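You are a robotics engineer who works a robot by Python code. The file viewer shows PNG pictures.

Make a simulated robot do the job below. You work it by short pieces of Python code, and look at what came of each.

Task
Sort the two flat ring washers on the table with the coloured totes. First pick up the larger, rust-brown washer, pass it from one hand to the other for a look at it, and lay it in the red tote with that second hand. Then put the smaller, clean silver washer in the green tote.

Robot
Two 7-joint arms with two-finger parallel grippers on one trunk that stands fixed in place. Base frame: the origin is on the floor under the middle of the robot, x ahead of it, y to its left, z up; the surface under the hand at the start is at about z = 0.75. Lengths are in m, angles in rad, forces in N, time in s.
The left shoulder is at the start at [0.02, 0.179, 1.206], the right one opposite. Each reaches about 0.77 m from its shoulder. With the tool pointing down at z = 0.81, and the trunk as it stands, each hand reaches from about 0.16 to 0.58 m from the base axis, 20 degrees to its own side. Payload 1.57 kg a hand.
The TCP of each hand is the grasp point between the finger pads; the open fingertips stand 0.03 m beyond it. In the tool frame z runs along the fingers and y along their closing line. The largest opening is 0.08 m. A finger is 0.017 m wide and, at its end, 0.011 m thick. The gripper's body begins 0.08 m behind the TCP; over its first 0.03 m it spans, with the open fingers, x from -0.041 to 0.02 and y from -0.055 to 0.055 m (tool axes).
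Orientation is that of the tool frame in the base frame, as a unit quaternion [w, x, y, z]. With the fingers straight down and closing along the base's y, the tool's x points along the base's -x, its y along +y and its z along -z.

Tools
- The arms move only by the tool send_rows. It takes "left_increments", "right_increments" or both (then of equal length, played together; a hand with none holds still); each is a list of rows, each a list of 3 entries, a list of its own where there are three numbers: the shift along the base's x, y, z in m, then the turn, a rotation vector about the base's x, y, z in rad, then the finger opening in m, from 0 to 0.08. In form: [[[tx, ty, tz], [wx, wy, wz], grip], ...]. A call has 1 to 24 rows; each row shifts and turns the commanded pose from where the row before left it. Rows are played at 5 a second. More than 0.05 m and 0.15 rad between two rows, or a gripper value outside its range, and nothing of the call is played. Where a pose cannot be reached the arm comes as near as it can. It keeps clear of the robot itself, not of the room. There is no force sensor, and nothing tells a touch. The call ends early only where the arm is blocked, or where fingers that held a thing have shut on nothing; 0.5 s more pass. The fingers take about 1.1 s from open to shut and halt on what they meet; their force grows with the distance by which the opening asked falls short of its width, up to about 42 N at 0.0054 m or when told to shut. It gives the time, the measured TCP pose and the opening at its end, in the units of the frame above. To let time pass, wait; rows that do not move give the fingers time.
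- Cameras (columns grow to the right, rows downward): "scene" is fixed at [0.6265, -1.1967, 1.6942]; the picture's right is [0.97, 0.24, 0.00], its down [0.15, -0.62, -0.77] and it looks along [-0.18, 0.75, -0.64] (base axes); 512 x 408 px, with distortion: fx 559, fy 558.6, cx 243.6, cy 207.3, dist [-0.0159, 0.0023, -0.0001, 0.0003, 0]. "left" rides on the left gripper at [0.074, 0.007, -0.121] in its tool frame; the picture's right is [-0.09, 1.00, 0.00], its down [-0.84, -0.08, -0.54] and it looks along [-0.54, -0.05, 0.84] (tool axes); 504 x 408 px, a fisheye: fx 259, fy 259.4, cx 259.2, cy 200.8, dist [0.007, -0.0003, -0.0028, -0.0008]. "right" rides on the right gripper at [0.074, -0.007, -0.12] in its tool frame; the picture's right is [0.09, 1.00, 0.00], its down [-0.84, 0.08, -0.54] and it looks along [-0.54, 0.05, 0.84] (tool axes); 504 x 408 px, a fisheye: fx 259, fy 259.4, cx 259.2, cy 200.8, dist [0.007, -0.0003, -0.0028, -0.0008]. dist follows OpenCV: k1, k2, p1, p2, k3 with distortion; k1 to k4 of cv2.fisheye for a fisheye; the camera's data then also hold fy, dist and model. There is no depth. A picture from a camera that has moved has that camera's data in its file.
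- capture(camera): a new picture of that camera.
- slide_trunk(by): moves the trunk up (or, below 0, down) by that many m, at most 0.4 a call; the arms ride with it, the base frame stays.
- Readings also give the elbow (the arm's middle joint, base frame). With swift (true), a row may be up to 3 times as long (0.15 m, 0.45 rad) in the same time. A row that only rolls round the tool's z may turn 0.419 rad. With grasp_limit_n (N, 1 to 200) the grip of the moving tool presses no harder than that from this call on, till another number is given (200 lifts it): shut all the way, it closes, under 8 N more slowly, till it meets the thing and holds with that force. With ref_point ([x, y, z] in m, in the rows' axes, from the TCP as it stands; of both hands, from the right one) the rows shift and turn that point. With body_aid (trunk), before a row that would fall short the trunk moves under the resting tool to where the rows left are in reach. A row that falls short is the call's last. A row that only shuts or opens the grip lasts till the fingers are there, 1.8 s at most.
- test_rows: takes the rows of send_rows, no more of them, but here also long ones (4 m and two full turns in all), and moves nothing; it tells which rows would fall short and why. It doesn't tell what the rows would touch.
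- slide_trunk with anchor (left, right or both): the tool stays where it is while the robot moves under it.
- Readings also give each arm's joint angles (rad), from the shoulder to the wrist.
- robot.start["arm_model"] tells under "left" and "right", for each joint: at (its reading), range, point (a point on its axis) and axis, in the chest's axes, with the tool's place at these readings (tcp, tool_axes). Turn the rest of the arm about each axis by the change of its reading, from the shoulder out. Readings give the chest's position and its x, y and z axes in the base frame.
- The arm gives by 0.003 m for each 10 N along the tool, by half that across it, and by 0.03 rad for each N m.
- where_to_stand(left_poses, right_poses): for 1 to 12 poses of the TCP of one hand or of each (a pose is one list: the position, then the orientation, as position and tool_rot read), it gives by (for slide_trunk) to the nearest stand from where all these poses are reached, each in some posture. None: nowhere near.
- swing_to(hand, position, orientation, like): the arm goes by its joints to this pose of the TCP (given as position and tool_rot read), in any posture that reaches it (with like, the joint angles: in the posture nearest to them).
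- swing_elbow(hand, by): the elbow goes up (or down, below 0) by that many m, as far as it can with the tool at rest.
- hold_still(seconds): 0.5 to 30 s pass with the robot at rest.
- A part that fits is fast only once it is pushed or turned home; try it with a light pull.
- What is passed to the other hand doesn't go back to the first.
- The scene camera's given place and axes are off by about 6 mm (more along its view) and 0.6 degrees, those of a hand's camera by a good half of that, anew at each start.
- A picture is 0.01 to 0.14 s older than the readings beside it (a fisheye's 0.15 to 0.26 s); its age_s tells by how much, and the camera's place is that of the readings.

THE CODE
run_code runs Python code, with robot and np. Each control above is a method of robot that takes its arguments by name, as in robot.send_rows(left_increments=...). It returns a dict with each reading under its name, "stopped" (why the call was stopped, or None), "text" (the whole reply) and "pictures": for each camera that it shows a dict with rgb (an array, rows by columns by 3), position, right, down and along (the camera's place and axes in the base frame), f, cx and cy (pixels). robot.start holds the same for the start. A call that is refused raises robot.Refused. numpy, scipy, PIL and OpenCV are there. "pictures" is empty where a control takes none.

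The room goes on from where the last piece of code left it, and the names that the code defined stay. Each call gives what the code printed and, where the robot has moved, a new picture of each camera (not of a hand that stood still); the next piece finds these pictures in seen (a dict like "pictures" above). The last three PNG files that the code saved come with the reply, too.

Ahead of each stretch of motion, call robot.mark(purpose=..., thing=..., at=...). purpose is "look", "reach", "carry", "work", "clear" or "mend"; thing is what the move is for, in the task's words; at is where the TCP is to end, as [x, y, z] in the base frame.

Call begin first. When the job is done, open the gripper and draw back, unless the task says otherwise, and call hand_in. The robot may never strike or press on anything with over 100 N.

Request:
begin()

```text
The code runs in /workdir/runs/start0.
clock: 0.0
left_position: [0.4623, 0.0232, 1.0627]
left_tool_rot: [0.0, 0.0, 1.0, -0.001]
left_grip_width: 0.0801
left_joint angles: [1.585, 0.295, -1.354, 1.349, -1.606, 1.787, -2.091]
left_elbow: [0.3095, 0.2362, 1.2146]
right_position: [0.3761, -0.4085, 1.1353]
right_tool_rot: [0.0, 0.0, 1.0, 0.0]
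right_grip_width: 0.0802
right_joint angles: [-0.412, 2.101, 0.412, 1.517, 2.056, -1.545, 0.155]
right_elbow: [0.1062, -0.4251, 1.3398]
trunk travel left (down, up): [-0.259, 0.311]
chest position: [-0.0006, 0.0008, 1.2062]
chest axes: [[1.0, -0.0002, 0.0], [0.0002, 1.0, 0.0], [0.0, 0.0, 1.0]]
at 0 s; pictures: scene, right, left
```

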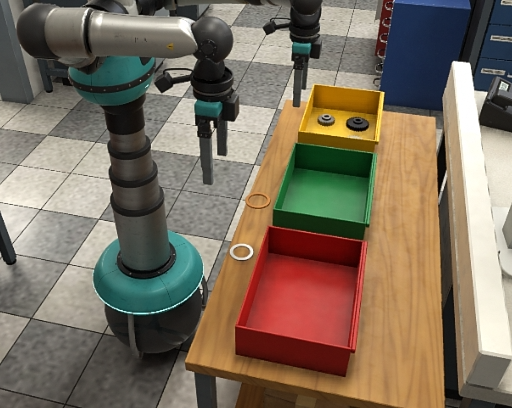

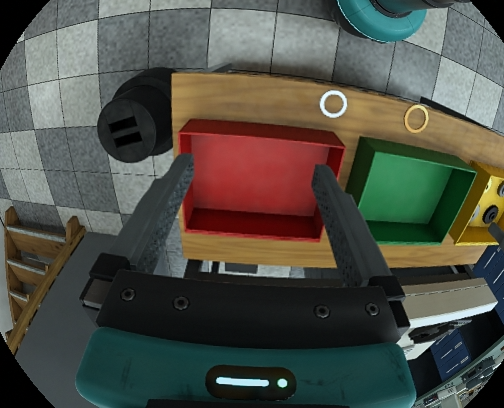

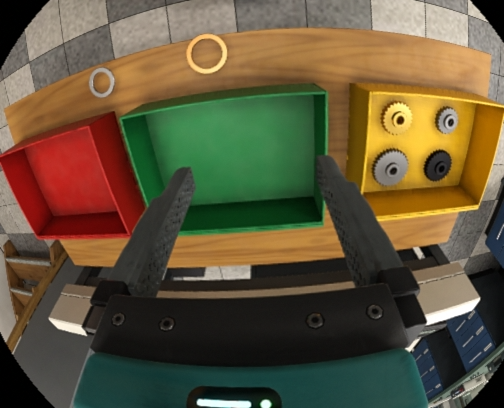

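```python
from PIL import Image
import cv2, json
P=robot.start['pictures']
for k,v in P.items():
    print(k,{a:(b if a!='rgb' else b.shape) for a,b in v.items()})
    Image.fromarray(v['rgb']).resize((v['rgb'].shape[1]*3,v['rgb'].shape[0]*3),Image.LANCZOS).save(f'{k}0.png')
print({k:v for k,v in robot.start.items() if k!='pictures'})
```

```text
scene {'position': array([ 0.6265, -1.1967,  1.6942]), 'right': array([0.9719, 0.2354, 0.    ]), 'down': array([ 0.1504, -0.6212, -0.7691]), 'along': array([-0.181 ,  0.7475, -0.6391]), 'f': 559.0, 'cx': 243.6, 'cy': 207.3, 'fy': 558.6, 'dist': array([-0.0159,  0.0023, -0.0001,  0.0003,  0.    ]), 'model': 'radial', 'age_s': 0.067, 'rgb': (408, 512, 3)}
right {'position': array([ 0.3032, -0.412 ,  1.2558]), 'right': array([-9.170e-02,  9.958e-01,  1.000e-04]), 'down': array([0.8375, 0.0771, 0.5409]), 'along': array([ 0.5387,  0.0497, -0.8411]), 'f': 259.0, 'cx': 259.2, 'cy': 200.8, 'fy': 259.4, 'dist': array([ 0.007 , -0.0003, -0.0028, -0.0008]), 'model': 'fisheye', 'age_s': 0.249, 'rgb': (408, 504, 3)}
left {'position': array([0.3883, 0.0296, 1.1838]), 'right': array([ 9.250e-02,  9.957e-01, -5.000e-04]), 'down': array([ 0.8367, -0.0775,  0.5421]), 'along': array([ 0.5397, -0.0505, -0.8404]), 'f': 259.0, 'cx': 259.2, 'cy': 200.8, 'fy': 259.4, 'dist': array([ 0.007 , -0.0003, -0.0028, -0.0008]), 'model': 'fisheye', 'age_s': 0.207, 'rgb': (408, 504, 3)}
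{'stopped': None, 'text': 'clock: 0.0\nleft_position: [0.4623, 0.0232, 1.0627]\nleft_tool_rot: [0.0, 0.0, 1.0, -0.001]\nleft_grip_width: 0.0801\nleft_joint angles: [1.585, 0.295, -1.354, 1.349, -1.606, 1.787, -2.091]\nleft_elbow: [0.3095, 0.2362, 1.2146]\nright_position: [0.3761, -0.4085, 1.1353]\nright_tool_rot: [0.0, 0.0, 1.0, 0.0]\nright_grip_width: 0.0802\nright_joint angles: [-0.412, 2.101, 0.412, 1.517, 2.056, -1.545, 0.155]\nright_elbow: [0.1062, -0.4251, 1.3398]\ntrunk travel left (down, up): [-0.259, 0.311]\nchest position: [-0.0006, 0.0008, 1.2062]\nchest axes: [[1.0, -0.0002, 0.0], [0.0002, 1.0, 0.0], [0.0, 0.0, 1.0]]', 'clock': 0.0, 'left_position': [0.4623, 0.0232, 1.0627], 'left_tool_rot': [0.0, 0.0, 1.0, -0.001], 'left_grip_width': 0.0801, 'left_joint angles': [1.585, 0.295, -1.354, 1.349, -1.606, 1.787, -2.091], 'left_elbow': [0.3095, 0.2362, 1.2146], 'right_position': [0.3761, -0.4085, 1.1353], 'right_tool_rot': [0.0, 0.0, 1.0, 0.0], 'right_grip_width': 0.0802, 'right_joint angles': [-0.412, 2.101, 0.412, 1.517, 2.056, -1.545, 0.155], 'right_elbow': [0.1062, -0.4251, 1.3398], 'trunk travel left (down, up)': [-0.259, 0.311], 'chest position': [-0.0006, 0.0008, 1.2062], 'chest axes': [[1.0, -0.0002, 0.0], [0.0002, 1.0, 0.0], [0.0, 0.0, 1.0]], 'arm_model': {'left': {'at': [1.58441, 0.29496, -1.3549, 1.34844, -1.6064, 1.78687, -2.09073], 'range': [[-1.15192, 2.96706], [-0.40143, 2.56563], [-2.56563, 2.56563], [0.03491, 2.51327], [-2.86234, 2.86234], [-2.00713, 2.00713], [-3.00197, 3.00197]], 'point': [[0.02, 0.1132, 0.0], [0.02, 0.1792, 0.0], [0.1036, 0.2046, 0.0011], [0.3066, 0.2374, 0.01], [0.3729, 0.1784, 0.0275], [0.4616, 0.0235, 0.0669], [0.4616, 0.0234, 0.0119]], 'axis': [[0.0, -1.0, 0.0], [-0.0137, 0.0, 0.9999], [-0.9567, -0.2907, -0.0131], [0.0756, -0.2049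, -0.9759], [-0.4851, 0.8475, -0.2155], [0.8679, 0.4967, -0.0005], [-0.0001, 0.0012, 1.0]], 'slides': [False, False, False, False, False, False, False], 'tcp': [0.4616, 0.0232, -0.1431], 'tool_axes': [[-1.0, 0.0002, -0.0001], [0.0002, 1.0, -0.0012], [0.0001, -0.0012, -1.0]]}, 'right': {'at': [-0.4126, 2.10207, 0.4112, 1.51634, 2.05635, -1.54427, 0.15603], 'range': [[-1.15192, 2.96706], [-0.40143, 2.56563], [-2.56563, 2.56563], [0.03491, 2.51327], [-2.86234, 2.86234], [-2.00713, 2.00713], [-3.00197, 3.00197]], 'point': [[0.02, -0.1132, 0.0], [0.02, -0.1792, 0.0], [0.0378, -0.2545, 0.0405], [0.1069, -0.4245, 0.1337], [0.196, -0.4359, 0.1446], [0.3765, -0.4075, 0.1397], [0.3765, -0.4075, 0.0847]], 'axis': [[0.0, -1.0, 0.0], [-0.9161, 0.0, 0.4011], [0.2032, -0.8621, 0.4642], [-0.0492, 0.4645, 0.8842], [0.9875, 0.1553, -0.0266], [0.1554, -0.9879, -0.0003], [0.0, 0.0003, -1.0]], 'slides': [False, False, False, False, False, False, False], 'tcp': [0.3765, -0.4074, -0.0703], 'tool_axes': [[-1.0, 0.0001, 0.0], [0.0001, 1.0, 0.0003], [0.0, 0.0003, -1.0]]}}}
at 0 s; pictures: scene0.png, right0.png, left0.png
```

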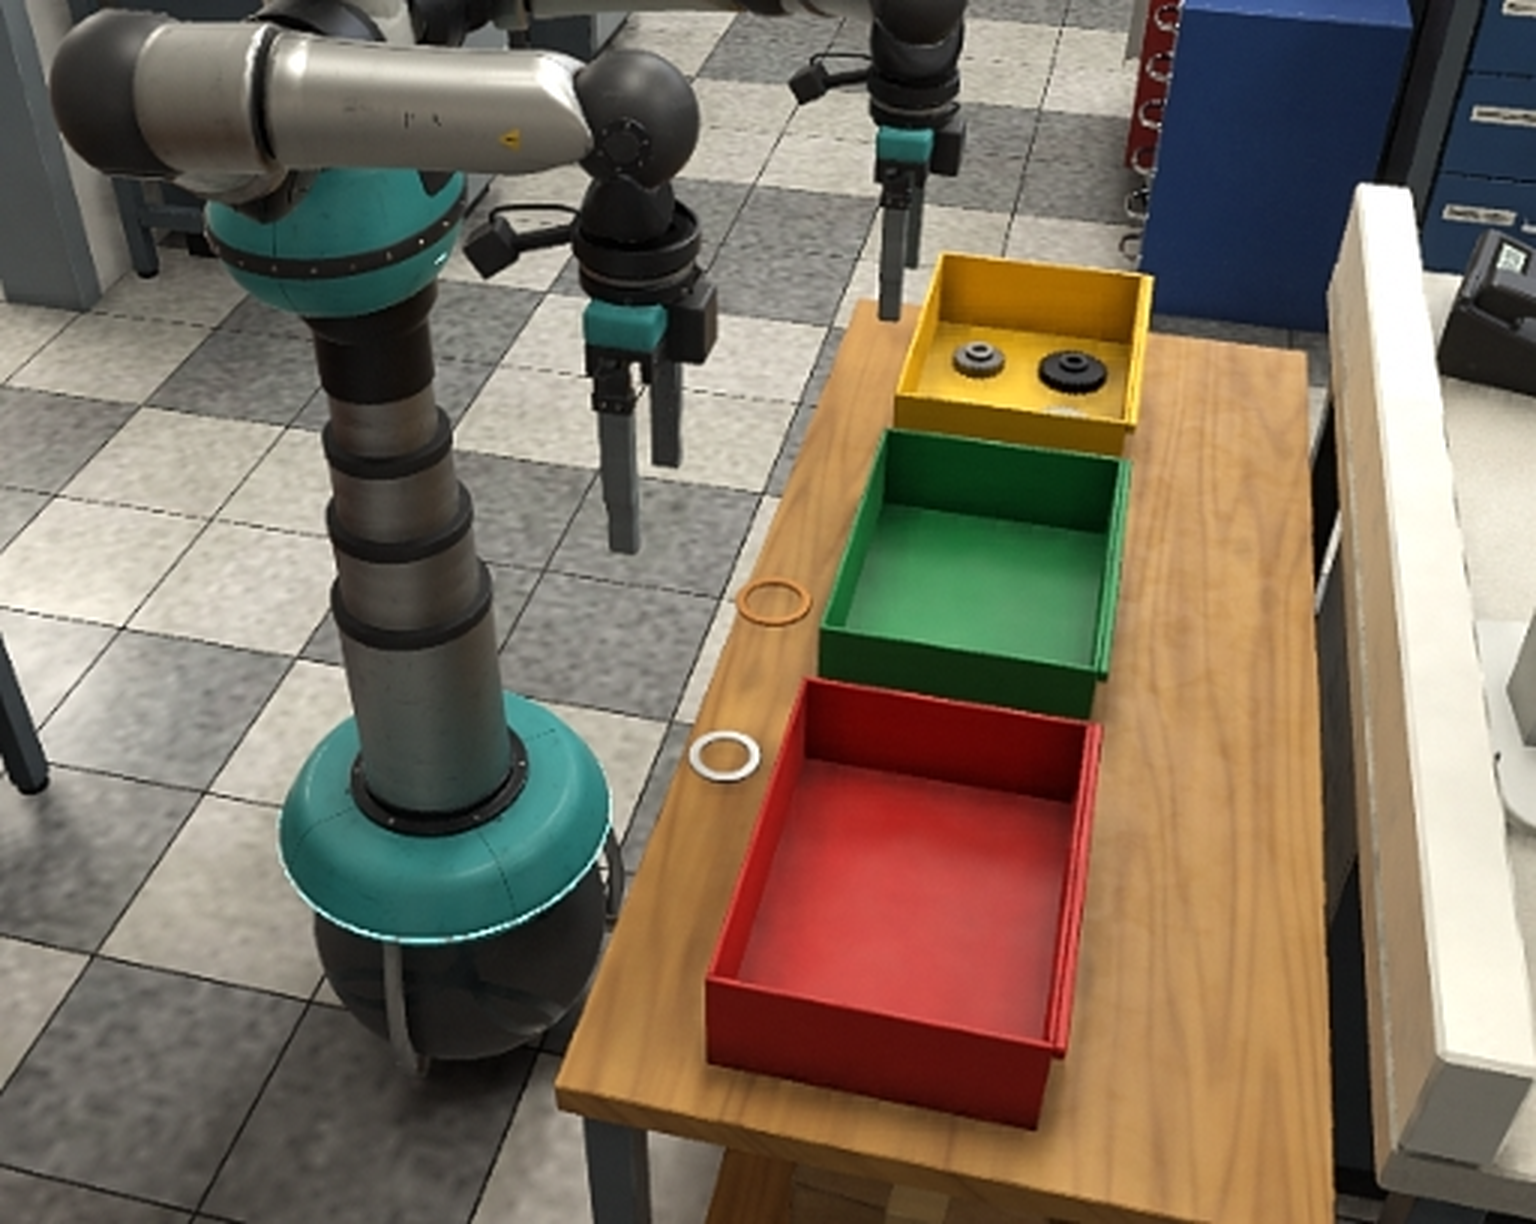

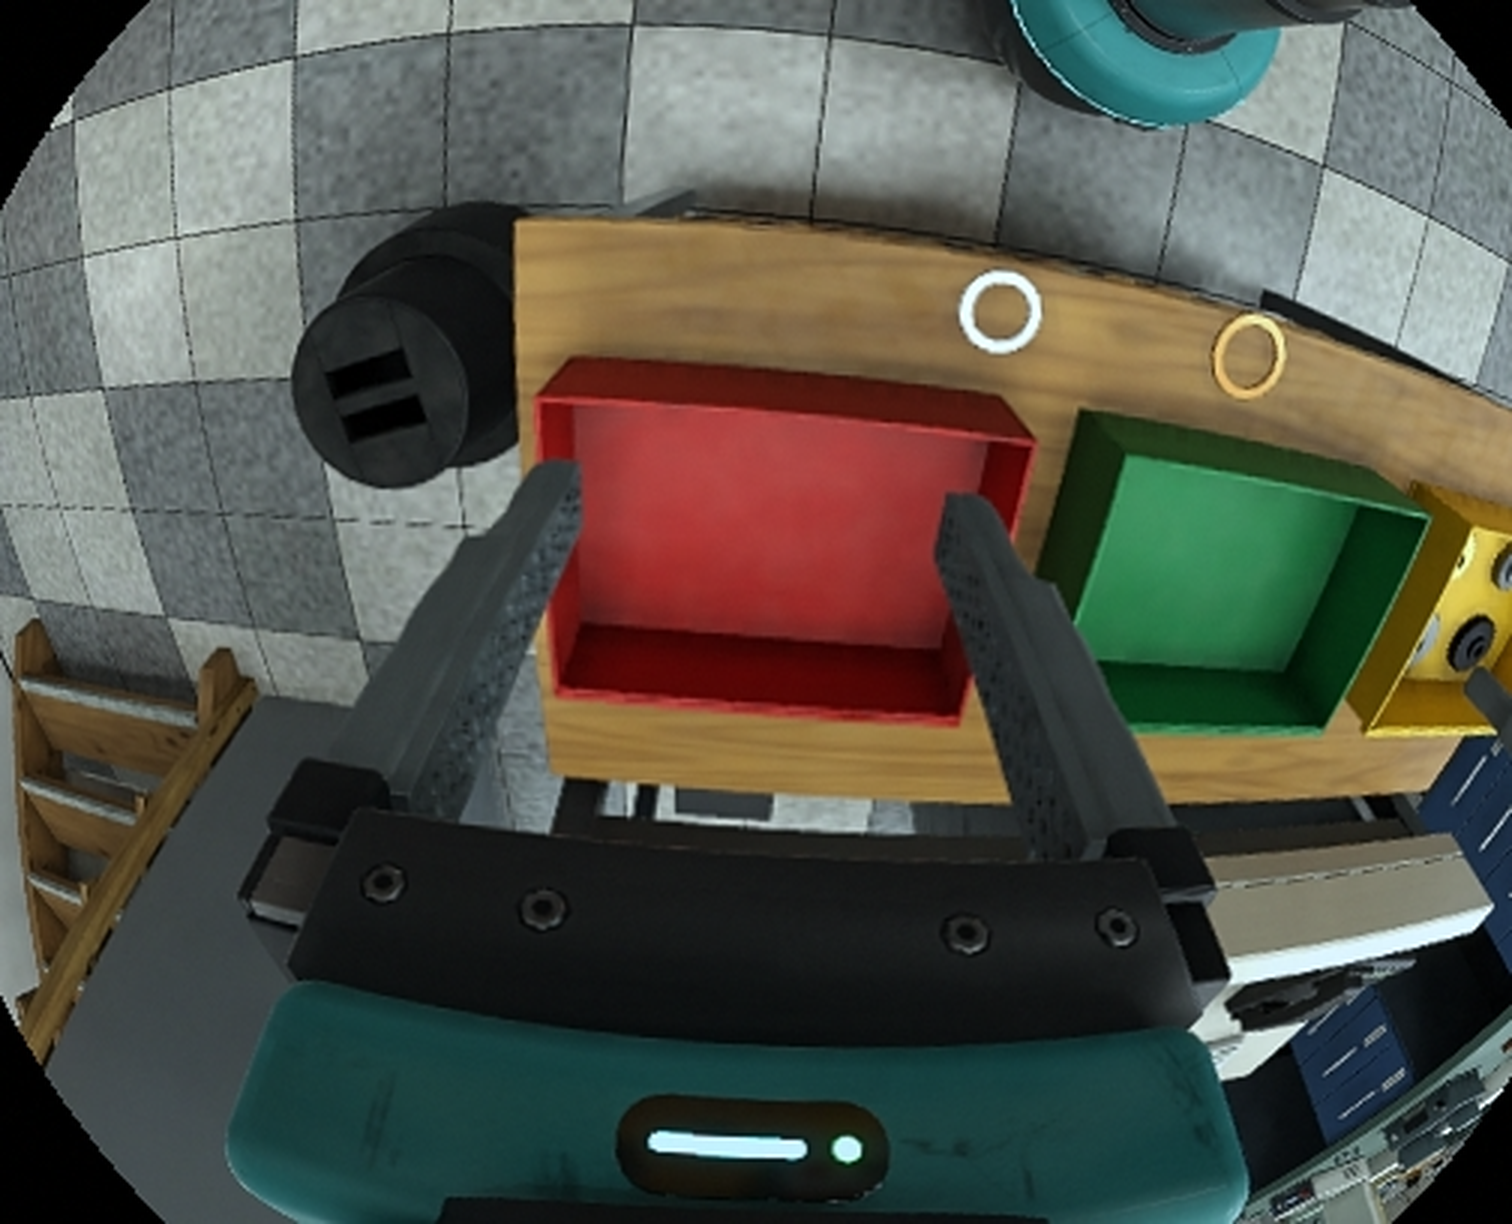

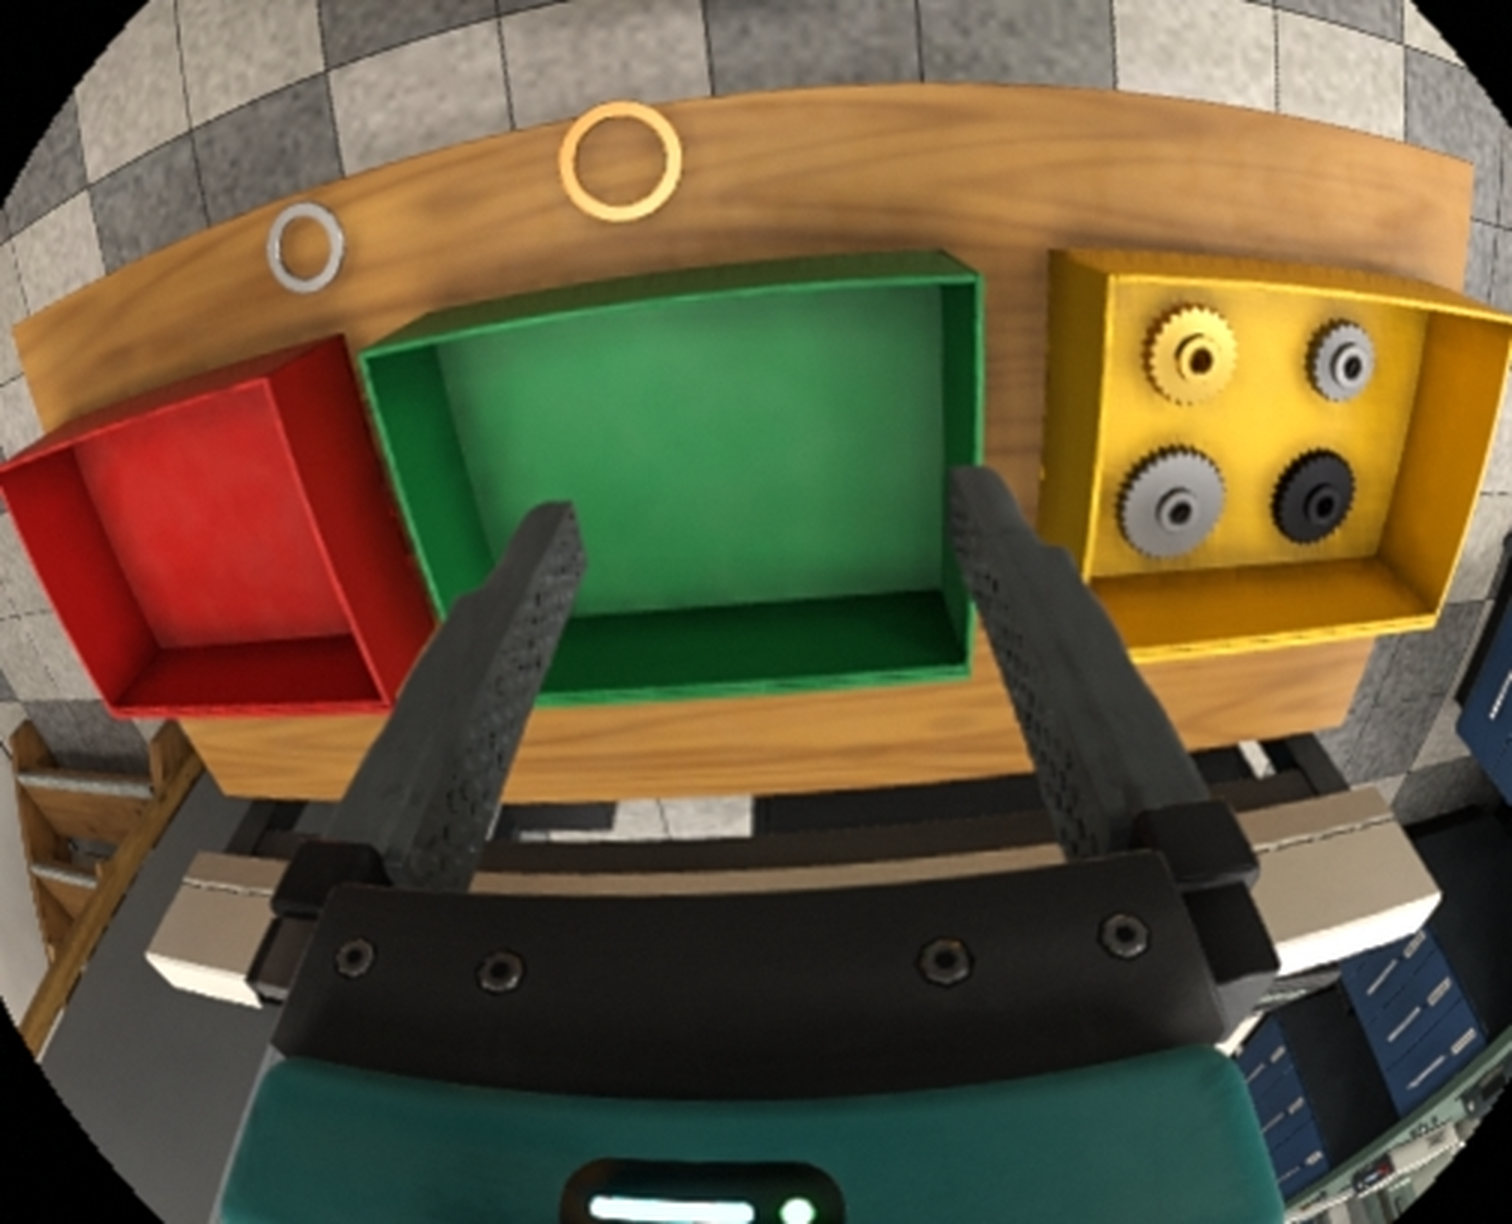

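```python
from scipy.spatial.transform import Rotation as Rot
from scipy.optimize import least_squares
def K(c): return np.array([[c['f'],0,c['cx']],[0,c.get('fy',c['f']),c['cy']],[0,0,1.]])
def RC(c): return np.array([c['right'],c['down'],c['along']]).T
def ray(c,uv):
    uv=np.array(uv,float).reshape(-1,1,2)
    if c['model']=='fisheye': n=cv2.fisheye.undistortPoints(uv,K(c),np.array(c['dist'],float))
    else: n=cv2.undistortPoints(uv,K(c),np.array(c['dist'],float))
    n=n.reshape(-1,2); d=np.c_[n,np.ones(len(n))]@RC(c).T
    return d/np.linalg.norm(d,axis=1)[:,None]
def proj(c,X):
    X=np.array(X,float).reshape(-1,3); Y=(X-c['position'])@RC(c)
    if c['model']=='fisheye':
        r=np.hypot(Y[:,0],Y[:,1]); th=np.arctan2(r,Y[:,2]); k=c['dist']
        td=th*(1+k[0]*th**2+k[1]*th**4+k[2]*th**6+k[3]*th**8)
        return np.c_[c['f']*td*Y[:,0]/r+c['cx'],c['fy']*td*Y[:,1]/r+c['cy']]
    return cv2.projectPoints(Y.reshape(-1,1,3),np.zeros(3),np.zeros(3),K(c),np.array(c['dist'],float))[0].reshape(-1,2)
def onz(c,uv,z):
    d=ray(c,uv); return c['position']+d*((z-c['position'][2])/d[:,2])[:,None]
def tri(obs):
    A=np.zeros((3,3));b=np.zeros(3)
    for c,uv in obs:
        d=ray(c,uv)[0];M=np.eye(3)-np.outer(d,d);A+=M;b+=M@c['position']
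    X=np.linalg.solve(A,b)
    return X,[np.round(proj(c,X)[0]-uv,1) for c,uv in obs]
def u3(x,y): return np.array([(x+.5)/3-.5,(y+.5)/3-.5])
S,Rr,L=P['scene'],P['right'],P['left']
np.set_printoptions(precision=4,suppress=True)
pts={'rust':[(S,(774,601)),(Rr,(1249,356)),(L,(620,161))],
'silver':[(S,(724,756)),(Rr,(1000,312)),(L,(305,247))],
'red near-left top':[(S,(806,679)),(Rr,(1035,440)),(L,(267,378))],
'red near-right top':[(S,(708,978)),(Rr,(538,397)),(L,(0,470))],
'red far-left top':[(S,(1099,726)),(Rr,(961,724)),(L,(386,712))],
'red far-right top':[(S,(1061,1050)),(Rr,(555,697)),(L,(112,716))],
'green near-right top':[(S,(822,625)),(Rr,(1126,453)),(L,(362,353))],
'green near-left top':[(S,(886,429)),(Rr,(1429,515)),(L,(981,275))],
'green far-left top':[(S,(1130,460)),(Rr,(1325,733)),(L,(970,675))],
'table near-right':[(S,(558,1086)),(Rr,(516,220)),(L,(14,326))],
'table near-left':[(S,(860,299)),(L,(1473,163))],
'table far-left':[(S,(1305,351)),(L,(1341,724))],
'red near-left bot':[(Rr,(1001,395)),(L,(344,335))],
'red near-right bot':[(S,(708,1062)),(Rr,(572,357))],
}
for k,o in pts.items(): print(k,*tri([(c,u3(*p)) for c,p in o]))
```

```text
rust [ 0.3825 -0.0538  0.7485] [array([-2.2,  0.1]), array([-0.1,  1.4]), array([1. , 1.5])]
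silver [ 0.3876 -0.257   0.7498] [array([-1.9, -0.2]), array([-0.2,  1.1]), array([0.9, 1. ])]
red near-left top [ 0.4486 -0.2455  0.8345] [array([-2.7,  0.1]), array([-0.3,  2.3]), array([1.4, 0.9])]
red near-right top [ 0.4483 -0.5394  0.8326] [array([-1.7, -0.1]), array([-0.1,  1.5]), array([0.6, 0. ])]
red far-left top [ 0.6713 -0.2472  0.8366] [array([-3. , -0.2]), array([-2. ,  2.4]), array([ 2.5, -0.1])]
red far-right top [ 0.6717 -0.544   0.8355] [array([-2.5, -0.4]), array([-1.3,  1.5]), array([1.5, 0.1])]
green near-right top [ 0.4482 -0.182   0.8353] [array([-2.7,  0.7]), array([0.4, 2.5]), array([1.1, 1.1])]
green near-left top [0.4502 0.1185 0.8298] [array([-2.1,  1. ]), array([0.1, 1.4]), array([1.5, 2. ])]
green far-left top [0.6754 0.1196 0.8311] [array([-2. ,  0.7]), array([-1.1,  1.8]), array([ 2., -0.])]
table near-right [ 0.353  -0.5812  0.7436] [array([-2.5, -0.8]), array([-0.5,  1.3]), array([1. , 0.6])]
table near-left [0.356  0.5328 0.7346] [array([-1.5,  0.3]), array([0.6, 2.4])]
table far-left [0.8623 0.5272 0.7384] [array([-0.3,  0.5]), array([0.4, 0.4])]
red near-left bot [ 0.4448 -0.245   0.7497] [array([-0.2,  0.7]), array([ 0. , -0.8])]
red near-right bot [ 0.4482 -0.5399  0.7419] [array([-1.3,  0.3]), array([0.5, 1.2])]
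at 0 s; pictures: none, as the robot has not moved
```

```python
def crop(c,u,v,h,s):
    im=c['rgb']; M=np.array([[s,0,-(u-h)*s],[0,s,-(v-h)*s]],float)
    return cv2.warpAffine(im,M,(int(2*h*s),int(2*h*s)),flags=cv2.INTER_CUBIC)
rows=[]
for X in ([0.3825,-0.0538,0.7485],[0.3876,-0.257,0.7498]):
    rows.append(np.hstack([crop(c,*proj(c,X)[0],25,10) for c in (S,Rr,L)]))
Image.fromarray(np.vstack(rows)).save('z.png')
def ortho(c,X,z,h=0.05,n=500):
    g=np.linspace(-h,h,n); yy,xx=np.meshgrid(g,g)
    W=np.c_[X[0]+xx.ravel(),X[1]+yy.ravel(),np.full(n*n,z)]
    uv=proj(c,W).astype(np.float32)
    im=cv2.remap(c['rgb'],uv[:,0].reshape(n,n),uv[:,1].reshape(n,n),cv2.INTER_CUBIC)
    for t in np.arange(-h,h+1e-9,0.01):
        i=int(round((t+h)/(2*h)*(n-1)))
        for s in np.arange(-h,h+1e-9,0.01):
            j=int(round((s+h)/(2*h)*(n-1))); cv2.circle(im,(i,j),1,(0,0,255),-1)
    return im
rows=[]
for X in ([0.3825,-0.0538,0.7485],[0.3876,-0.257,0.7498]):
    rows.append(np.hstack([ortho(c,X,0.75) for c in (S,Rr,L)]))
Image.fromarray(np.vstack(rows)).save('o.png')
```

```text
at 0 s; pictures: z.png, o.png
```

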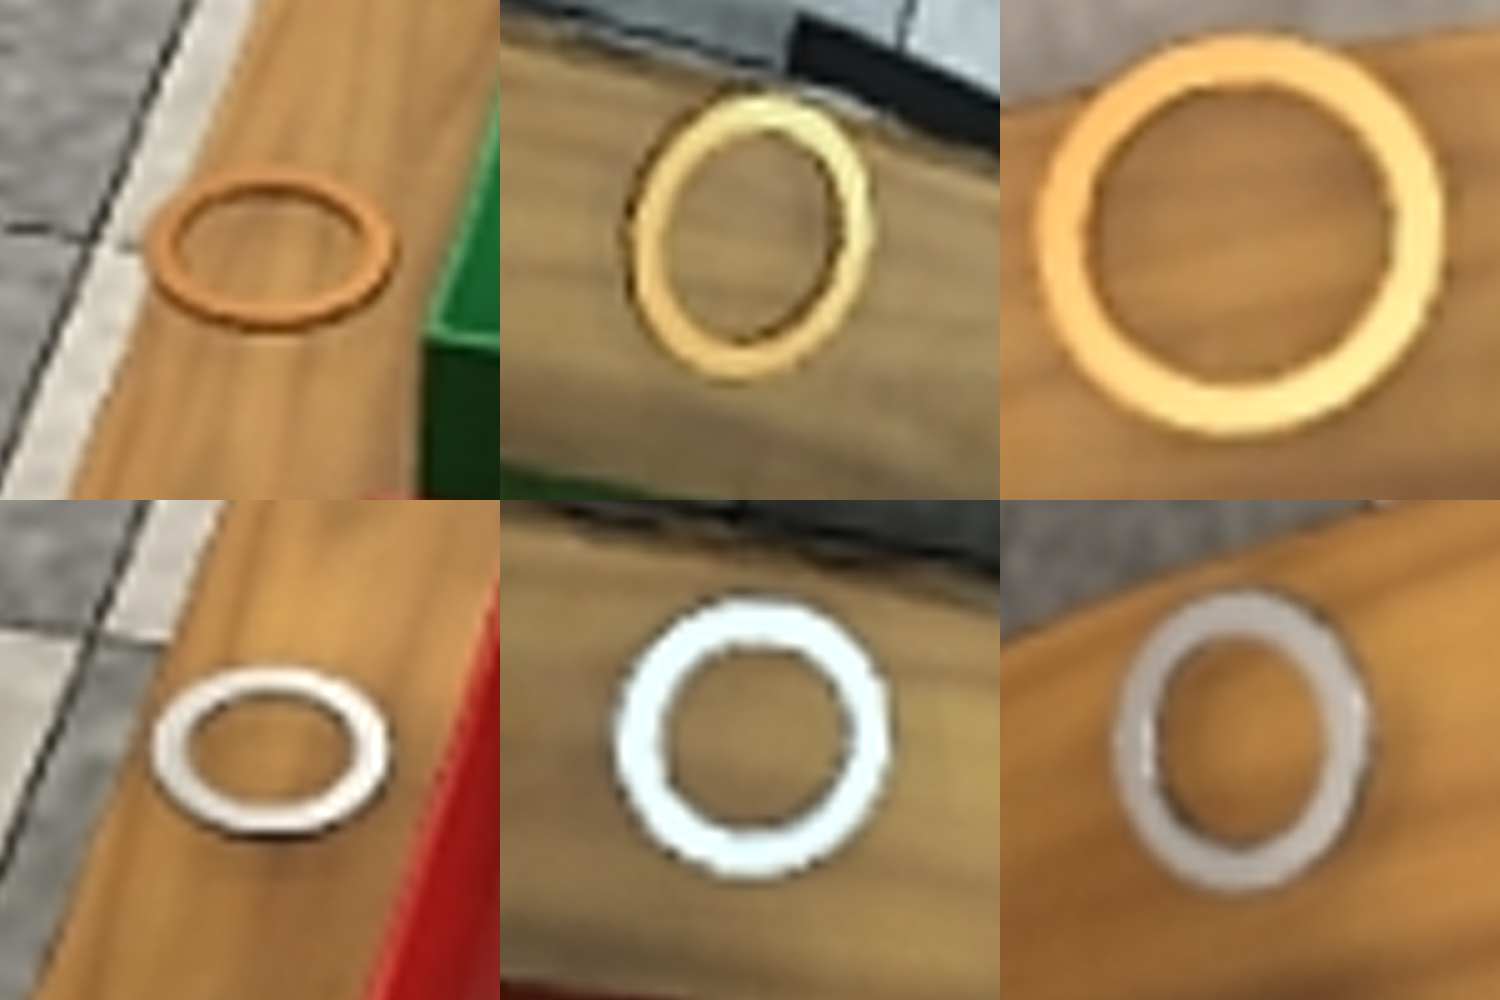

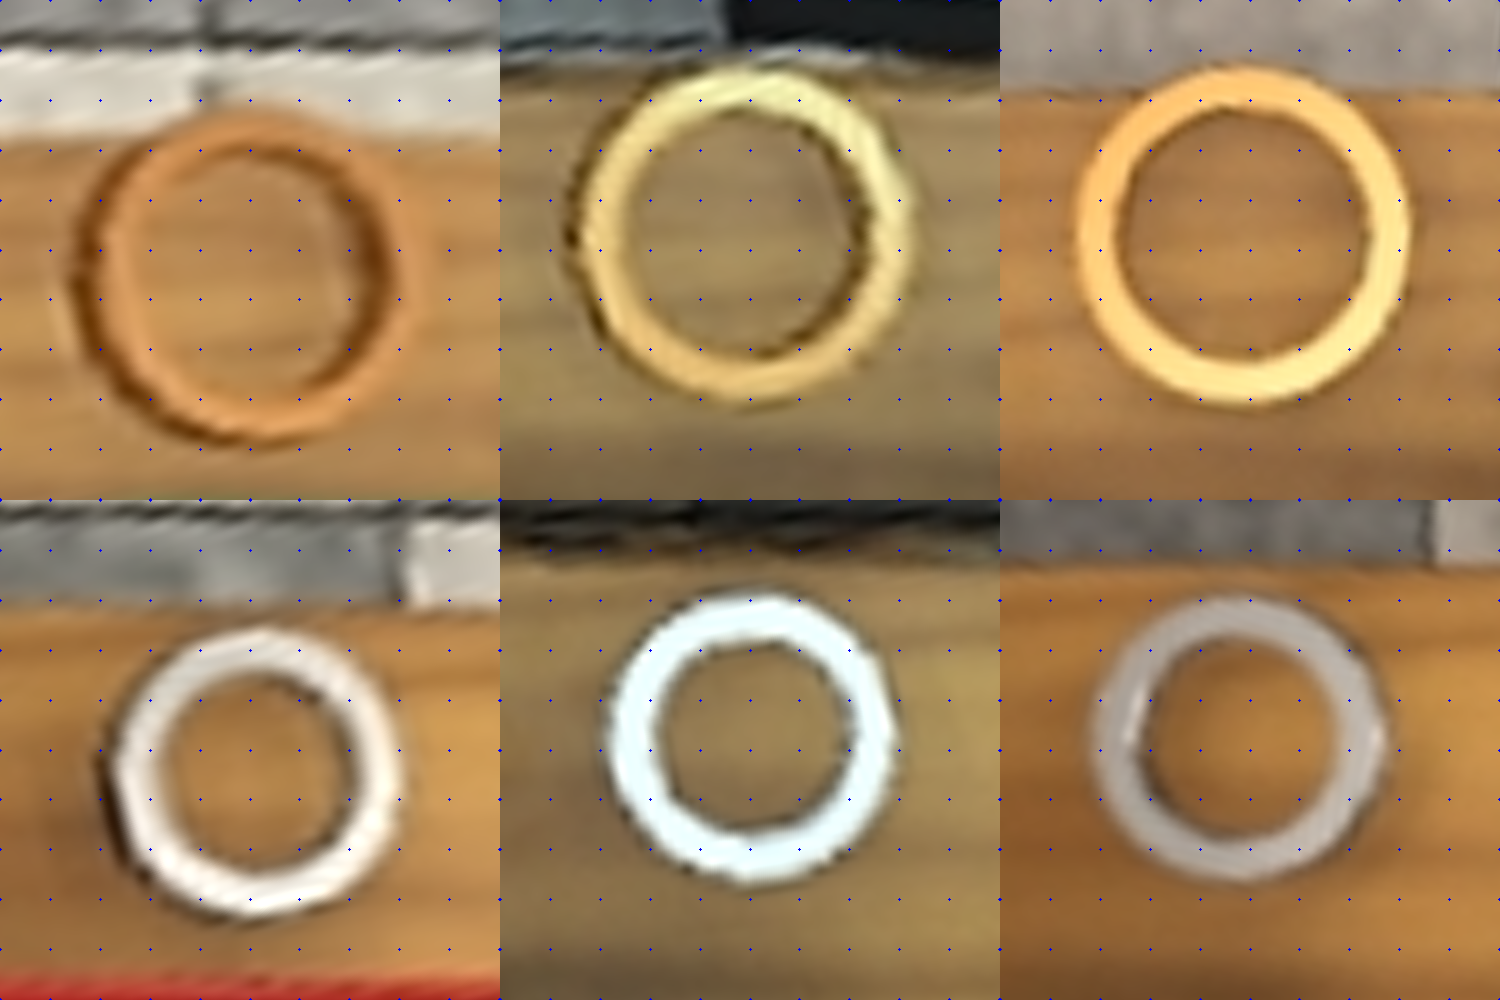

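```python
def q2R(q): return Rot.from_quat([q[1],q[2],q[3],q[0]])
def R2q(R):
    q=R.as_quat(); return [float(q[3]),float(q[0]),float(q[1]),float(q[2])]
def axes(x,z):
    x=np.array(x,float);z=np.array(z,float);z/=np.linalg.norm(z);x-=z*(x@z);x/=np.linalg.norm(x)
    return Rot.from_matrix(np.array([x,np.cross(z,x),z]).T)
DOWN=axes([-1,0,0],[0,0,-1])
HL=axes([-1,0,0],[0,-1,0]); HR=axes([0,0,1],[0,1,0])
def pose(p,R): return [float(a) for a in p]+R2q(R)
for red,green in (([0.51,-0.33,0.785],[0.51,-0.09,0.785]),([0.53,-0.36,0.785],[0.54,-0.07,0.785]),([0.555,-0.39,0.785],[0.555,-0.04,0.785])):
    r=robot.where_to_stand(left_poses=[pose([0.381,-0.054,0.777],DOWN),pose([0.38,-0.07,0.98],HL)],
      right_poses=[pose([0.38,-0.125,0.98],HR),pose(red,DOWN),pose([0.387,-0.257,0.777],DOWN),pose(green,DOWN)])
    print(r['text'])
st=robot.start
def longrows(p0,R0,wps):
    rows=[];p=np.array(p0);R=R0
    for p1,R1,g in wps:
        rows.append([list(map(float,np.array(p1)-p)),list(map(float,(R1*R.inv()).as_rotvec())),g]);p=np.array(p1);R=R1
    return rows
for dz in (0,0.12):
    d=np.array([0,0,dz])
    r=robot.test_rows(left_increments=longrows(st['left_position'],q2R(st['left_tool_rot']),[(d+[0.381,-0.054,0.86],DOWN,.08),(d+[0.381,-0.054,0.777],DOWN,.08),(d+[0.381,-0.054,0.86],DOWN,.08),(d+[0.38,-0.07,0.98],HL,.08),(d+[0.38,0.1,0.98],HL,.08)]))
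    print(dz,r['text'])
    r=robot.test_rows(right_increments=longrows(st['right_position'],q2R(st['right_tool_rot']),[(d+[0.38,-0.2,0.98],HR,.08),(d+[0.38,-0.125,0.98],HR,.08),(d+[0.38,-0.2,0.98],HR,.08),(d+[0.53,-0.36,0.9],DOWN,.08),(d+[0.53,-0.36,0.785],DOWN,.08),(d+[0.53,-0.36,0.9],DOWN,.08),(d+[0.387,-0.257,0.88],DOWN,.08),(d+[0.387,-0.257,0.777],DOWN,.08)]))
    print(dz,r['text'])
```

```text
by: -0.2
by: None
by: None
0 every row is in reach
0 right hand would fall short: row 1, 2, 3, 4, 5, 6, 7, 8 (row 1: joint 1, 5 at its end (1 is at the shoulder); short by 0.112 m and 0.908 rad; another posture of the arm reaches the last pose; with body_aid the robot looks for a place from which the rows are in reach)
0.12 every row is in reach
0.12 right hand would fall short: row 1, 2, 3, 4, 5, 6 (row 1: joint 1, 5 at its end (1 is at the shoulder); short by 0.076 m and 0.75 rad; another posture of the arm reaches the last pose; with body_aid the robot looks for a place from which the rows are in reach)
at 0 s; pictures: scene
```

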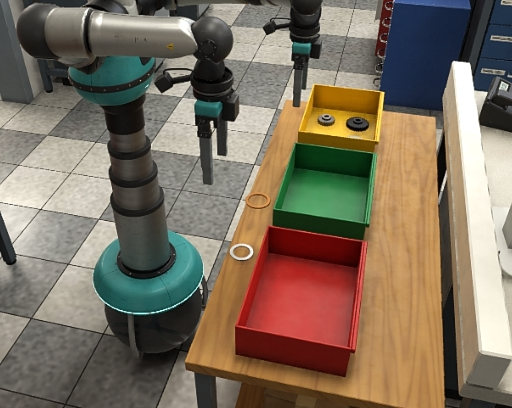

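```python
AM=st['arm_model']
def rv(a,t):
    a=np.array(a,float);a/=np.linalg.norm(a);Kx=np.array([[0,-a[2],a[1]],[a[2],0,-a[0]],[-a[1],a[0],0]])
    return np.eye(3)+np.sin(t)*Kx+(1-np.cos(t))*Kx@Kx
def fk(h,q,chest=np.array([-0.0006,0.0008,1.2062]),full=False):
    m=AM[h];R=np.eye(3);t=np.zeros(3);ps=[];ax=[]
    for i in range(7):
        p=np.array(m['point'][i]);ps.append(R@p+t+chest);ax.append(R@np.array(m['axis'][i]))
        Ri=rv(m['axis'][i],q[i]-m['at'][i]);t=R@(p-Ri@p)+t;R=R@Ri
    tcp=R@np.array(m['tcp'])+t+chest;Rt=R@np.array(m['tool_axes']).T
    return (tcp,Rt,np.array(ps),np.array(ax)) if full else (tcp,Rt)
RNG=np.array(AM['right']['range'])
def ik(h,p,R,q0,chest=np.array([-0.0006,0.0008,1.2062]),it=60,marg=0.03):
    q=np.array(q0,float);Rm=R.as_matrix()
    for k in range(it):
        tcp,Rt,ps,ax=fk(h,q,chest,True)
        e=np.r_[np.array(p)-tcp,0.3*Rot.from_matrix(Rm@Rt.T).as_rotvec()]
        if np.linalg.norm(e)<1e-4: break
        J=np.vstack([np.cross(ax,tcp-ps).T,0.3*ax.T])
        for _ in range(2):
            dq=J.T@np.linalg.solve(J@J.T+1e-4*np.eye(6),e)
            bad=((q<=RNG[:,0]+marg+1e-6)&(dq<0))|((q>=RNG[:,1]-marg-1e-6)&(dq>0))
            if not bad.any(): break
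            J[:,bad]=0
        dq*=min(1,0.4/max(1e-9,np.abs(dq).max()))
        q=np.clip(q+dq,RNG[:,0]+marg,RNG[:,1]-marg)
    return q,np.linalg.norm(e),ps[3]
rng=np.random.default_rng(0)
def sols(h,p,R,dz=0,n=40):
    out=[]
    for i in range(n):
        q,e,el=ik(h,p,R,rng.uniform(RNG[:,0],RNG[:,1]),np.array([-0.0006,0.0008,1.2062+dz]))
        if e<1e-3: out.append((q,el))
    return sorted(out,key=lambda a:(a[0][5]>0,a[0][0]))
for name,p,R in (('start',st['right_position'],DOWN),('HR',[0.38,-0.125,0.98],HR),('HRx',[0.38,-0.125,1.05],axes([-1,0,0],[0,1,0])),('red',[0.51,-0.33,0.785],DOWN),('silver',[0.387,-0.257,0.777],DOWN)):
    print(name)
    for q,el in sols('right',p,R,dz=0 if name=='start' else -0.15,n=30): print('  ',q.round(2),el.round(2))
```

```text
start
   [-1.12  1.88  1.47  1.51  1.69 -1.91  0.26] [ 0.12 -0.45  1.25]
   [-0.41  2.11  0.4   1.51  2.06 -1.54  0.15] [ 0.11 -0.42  1.34]
   [-0.34  2.54 -0.16  1.51  2.6  -1.2  -0.18] [ 0.12 -0.35  1.42]
   [-0.33  2.5  -0.12  1.51  2.55 -1.22 -0.14] [ 0.12 -0.36  1.42]
   [-0.33  2.3   0.1   1.51  2.29 -1.36  0.02] [ 0.11 -0.39  1.38]
   [ 2.01 -0.18  1.65  1.51 -2.   -1.59 -1.32] [ 0.28 -0.15  1.33]
   [ 2.11 -0.16  1.78  1.51 -2.11 -1.5  -1.27] [ 0.27 -0.16  1.35]
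   [ 2.56  1.16 -2.43  1.51  1.91 -1.68  0.21] [ 0.11 -0.44  1.31]
   [ 2.62  1.13 -2.51  1.51  1.94 -1.65  0.2 ] [ 0.11 -0.43  1.31]
   [-1.12  1.88  1.47  1.51 -1.45  1.91 -2.88] [ 0.12 -0.45  1.25]
   [-0.34  2.54 -0.16  1.51 -0.54  1.2   2.96] [ 0.12 -0.35  1.42]
   [-0.34  2.54 -0.16  1.51 -0.54  1.2   2.96] [ 0.12 -0.35  1.42]
   [-0.34  2.54 -0.16  1.51 -0.54  1.2   2.96] [ 0.12 -0.35  1.42]
   [-0.33  2.53 -0.15  1.51 -0.55  1.2   2.97] [ 0.12 -0.35  1.42]
   [ 1.8   1.26 -1.39  1.51 -1.52  1.98 -2.87] [ 0.13 -0.45  1.24]
   [ 2.02 -0.18  1.67  1.51  1.13  1.58  1.83] [ 0.28 -0.16  1.33]
   [ 2.6   1.14 -2.49  1.51 -1.21  1.66 -2.94] [ 0.11 -0.44  1.31]
   [ 2.63  1.12 -2.54  1.51 -1.19  1.64 -2.95] [ 0.11 -0.43  1.32]
HR
   [-0.95  2.16  0.42  1.76 -2.56 -1.18  0.87] [ 0.17 -0.41  1.13]
   [-0.93  2.19  0.37  1.76 -2.53 -1.2   0.84] [ 0.18 -0.41  1.14]
   [ 0.43  0.52  0.09  1.76  2.1  -1.56  2.21] [ 0.15 -0.32  0.84]
   [ 0.46  0.33  0.25  1.76  1.95 -1.74  2.3 ] [ 0.17 -0.28  0.82]
   [ 0.5   0.94 -0.35  1.76  2.51 -1.21  1.9 ] [ 0.13 -0.41  0.91]
   [ 0.53  0.14  0.42  1.76  1.8  -1.95  2.37] [ 0.19 -0.23  0.82]
   [ 0.54  0.13  0.43  1.76  1.79 -1.96  2.37] [ 0.19 -0.23  0.82]
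   [ 0.74  1.14 -0.77  1.76  2.8  -1.09  1.66] [ 0.13 -0.43  0.97]
   [ 0.76  1.14 -0.79  1.76  2.81 -1.09  1.65] [ 0.13 -0.44  0.97]
   [ 0.76  1.14 -0.79  1.76  2.81 -1.09  1.65] [ 0.13 -0.44  0.97]
   [ 1.94  1.16 -2.31  1.76 -2.83 -1.09  1.09] [ 0.15 -0.44  1.09]
   [ 1.98  1.14 -2.37  1.76 -2.8  -1.09  1.07] [ 0.16 -0.43  1.09]
   [ 2.07  1.09 -2.5   1.76 -2.72 -1.12  1.  ] [ 0.16 -0.43  1.11]
   [ 0.44  0.41  0.18  1.76 -1.13  1.66 -0.88] [ 0.16 -0.3   0.83]
   [ 0.48  0.28  0.29  1.76 -1.23  1.79 -0.82] [ 0.17 -0.27  0.82]
   [ 0.53  0.15  0.4   1.76 -1.33  1.93 -0.78] [ 0.19 -0.23  0.82]
   [ 0.53  0.14  0.41  1.76 -1.34  1.94 -0.78] [ 0.19 -0.23  0.82]
   [ 0.54  0.13  0.43  1.76 -1.35  1.96 -0.77] [ 0.19 -0.23  0.82]
   [ 1.45  1.24 -1.67  1.76  0.04  1.05 -1.81] [ 0.14 -0.44  1.04]
HRx
   [-0.89  2.    0.67  1.8  -2.76 -1.09 -0.35] [ 0.14 -0.44  1.13]
   [-0.74  2.12  0.42  1.8  -2.59 -1.16 -0.5 ] [ 0.15 -0.42  1.16]
   [-0.69  2.19  0.32  1.8  -2.51 -1.2  -0.56] [ 0.15 -0.41  1.17]
   [-0.62  2.52 -0.03  1.8  -2.18 -1.46 -0.82] [ 0.18 -0.35  1.23]
   [ 0.59  0.75 -0.08  1.8   2.29 -1.36  0.71] [ 0.16 -0.37  0.89]
   [ 0.62  0.86 -0.2   1.8   2.4  -1.27  0.62] [ 0.15 -0.39  0.91]
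   [ 0.66  0.25  0.33  1.8   1.9  -1.83  0.97] [ 0.21 -0.26  0.85]
   [ 0.72  0.11  0.45  1.8   1.8  -1.97  1.02] [ 0.23 -0.22  0.86]
   [ 0.72  0.11  0.45  1.8   1.8  -1.98  1.02] [ 0.23 -0.22  0.86]
   [ 2.18  1.17 -2.36  1.8  -2.82 -1.08 -0.3 ] [ 0.14 -0.44  1.12]
   [ 2.21  1.16 -2.41  1.8  -2.8  -1.08 -0.32] [ 0.14 -0.44  1.12]
   [ 2.28  1.12 -2.51  1.8  -2.74 -1.1  -0.37] [ 0.14 -0.43  1.13]
   [-0.75  2.11  0.44  1.8   0.53  1.15  2.66] [ 0.15 -0.42  1.16]
   [-0.62  2.54 -0.04  1.8   0.97  1.47  2.31] [ 0.18 -0.35  1.23]
   [ 0.62  0.87 -0.22  1.8  -0.72  1.26 -2.54] [ 0.15 -0.4   0.92]
   [ 0.64  0.33  0.26  1.8  -1.18  1.74 -2.2 ] [ 0.2  -0.28  0.85]
   [ 0.66  0.26  0.32  1.8  -1.23  1.81 -2.17] [ 0.21 -0.26  0.85]
   [ 0.67  0.24  0.34  1.8  -1.25  1.84 -2.16] [ 0.21 -0.26  0.85]
   [ 0.72  1.03 -0.45  1.8  -0.53  1.15 -2.7 ] [ 0.14 -0.42  0.95]
   [ 1.06  1.21 -0.96  1.8  -0.23  1.06 -2.95] [ 0.14 -0.44  1.01]
   [ 1.06  1.21 -0.96  1.8  -0.23  1.06 -2.95] [ 0.14 -0.44  1.01]
   [ 1.09  1.22 -1.    1.8  -0.22  1.05 -2.97] [ 0.14 -0.44  1.01]
   [ 1.93  1.23 -2.04  1.8   0.17  1.05  2.97] [ 0.14 -0.44  1.09]
   [ 1.94  1.23 -2.04  1.8   0.17  1.05  2.97] [ 0.14 -0.44  1.09]
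   [ 1.94  1.23 -2.04  1.8   0.17  1.05  2.97] [ 0.14 -0.44  1.09]
red
   [ 1.05  0.63 -0.66  1.01  0.9  -1.79  0.11] [ 0.24 -0.34  0.95]
   [ 1.05  0.63 -0.66  1.01  0.9  -1.79  0.11] [ 0.24 -0.34  0.95]
   [ 1.09  0.67 -0.78  1.01  1.   -1.74  0.14] [ 0.24 -0.34  0.96]
   [ 1.09 -0.04  0.78  1.01 -0.73 -1.85 -0.65] [ 0.29 -0.19  0.94]
   [ 1.2   0.74 -1.05  1.01  1.2  -1.64  0.19] [ 0.24 -0.36  0.99]
   [ 1.72 -0.1   2.17  1.01 -2.04 -1.18 -0.77] [ 0.31 -0.17  1.09]
   [ 1.73  0.72 -2.18  1.01  1.96 -1.22  0.19] [ 0.25 -0.35  1.08]
   [ 1.82  0.66 -2.42  1.01  2.15 -1.13  0.14] [ 0.26 -0.34  1.1 ]
   [ 1.85  0.02  2.51  1.01 -2.43 -1.03 -0.64] [ 0.31 -0.2   1.11]
   [ 1.21  0.74 -1.07  1.01 -1.93  1.64 -2.95] [ 0.24 -0.36  0.99]
   [ 1.43  0.78 -1.54  1.01 -1.62  1.46 -2.91] [ 0.24 -0.36  1.03]
   [ 1.52  0.78 -1.72  1.01 -1.5   1.39 -2.91] [ 0.25 -0.36  1.04]
   [ 1.53  0.78 -1.75  1.01 -1.48  1.38 -2.91] [ 0.25 -0.36  1.04]
   [ 1.67 -0.14  2.03  1.01  1.24  1.25  2.34] [ 0.31 -0.16  1.07]
   [ 1.77  0.69 -2.29  1.01 -1.1   1.18 -2.97] [ 0.26 -0.35  1.09]
   [ 1.79 -0.05  2.33  1.01  0.93  1.11  2.42] [ 0.31 -0.18  1.1 ]
   [ 1.8  -0.04  2.36  1.01  0.9   1.09  2.43] [ 0.31 -0.19  1.1 ]
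silver
   [-1.12  2.22  0.72  1.85  1.72 -1.04  0.77] [ 0.2  -0.4   1.12]
   [-1.12  2.22  0.71  1.85  1.72 -1.04  0.77] [ 0.2  -0.4   1.12]
   [-1.01  2.31  0.53  1.85  1.82 -0.91  0.74] [ 0.21 -0.38  1.15]
   [ 0.86  0.99 -0.88  1.85  1.23 -1.73  0.7 ] [ 0.17 -0.41  0.95]
   [ 1.34  1.09 -1.52  1.85  1.43 -1.46  0.77] [ 0.18 -0.42  1.02]
   [ 2.09 -0.33  2.54  1.85 -1.99 -0.76 -1.09] [ 0.27 -0.1   1.17]
   [-1.12  2.22  0.72  1.85 -1.43  1.04 -2.37] [ 0.2  -0.4   1.12]
   [-1.12  2.22  0.72  1.85 -1.43  1.04 -2.37] [ 0.2  -0.4   1.12]
   [-1.    2.33  0.51  1.85 -1.3   0.9  -2.41] [ 0.21 -0.38  1.15]
   [ 0.67  0.86 -0.58  1.85 -2.05  1.9  -2.51] [ 0.16 -0.39  0.91]
   [ 0.69  0.88 -0.62  1.85 -2.03  1.88 -2.5 ] [ 0.16 -0.39  0.92]
   [ 1.21  1.08 -1.35  1.85 -1.76  1.52 -2.38] [ 0.17 -0.42  1.01]
   [ 1.37  1.09 -1.55  1.85 -1.71  1.45 -2.37] [ 0.18 -0.42  1.02]
   [ 2.08 -0.35  2.52  1.85  1.17  0.77  2.04] [ 0.27 -0.1   1.17]
   [ 2.09 -0.33  2.54  1.85  1.16  0.76  2.05] [ 0.27 -0.1   1.17]
at 0 s; pictures: none, as the robot has not moved
```

```python
def tipcorners(p,R,w):
    out=[]
    for s in (-1,1):
        for x in (-.0085,.0085):
            for y in (w/2,w/2+.011): out.append(np.array(p)+R.apply([x,s*y,0.03]))
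    return np.array(out)
def cropm(c,u,v,h,s,X=None,col=(255,0,255)):
    im=crop(c,u,v,h,s).copy()
    if X is not None:
        for a in proj(c,X): cv2.circle(im,(int(round((a[0]-u+h)*s)),int(round((a[1]-v+h)*s))),2,col,-1)
    return im
def gam(im,g=0.6): return (255*(im/255.)**g).astype(np.uint8)
rows=[]
for h,c in (('left',L),('right',Rr)):
    T=tipcorners(st[h+'_position'],q2R(st[h+'_tool_rot']),0.08)
    rows.append(np.hstack([gam(cropm(c,*(proj(c,T[:4].mean(0))[0]+[0,10]),25,10,T)),gam(cropm(c,*(proj(c,T[4:].mean(0))[0]+[0,10]),25,10,T)),gam(cropm(S,*proj(S,T.mean(0))[0]+[0,-10],31.25,8,T))]))
Image.fromarray(np.vstack(rows)).save('t.png')
for pl in ([0.51,-0.33,0.785],[0.505,-0.32,0.785],[0.51,-0.10,0.785],[0.51,-0.33,0.90],[0.51,-0.10,0.90],[0.387,-0.257,0.777]):
    print(pl,robot.where_to_stand(right_poses=[pose(pl,DOWN)])['text'])
```

```text
[0.51, -0.33, 0.785] by: -0.2
[0.505, -0.32, 0.785] by: -0.2
[0.51, -0.1, 0.785] by: -0.2
[0.51, -0.33, 0.9] by: -0.1
[0.51, -0.1, 0.9] by: -0.1
[0.387, -0.257, 0.777] by: 0.0
at 0 s; pictures: scene, t.png
```

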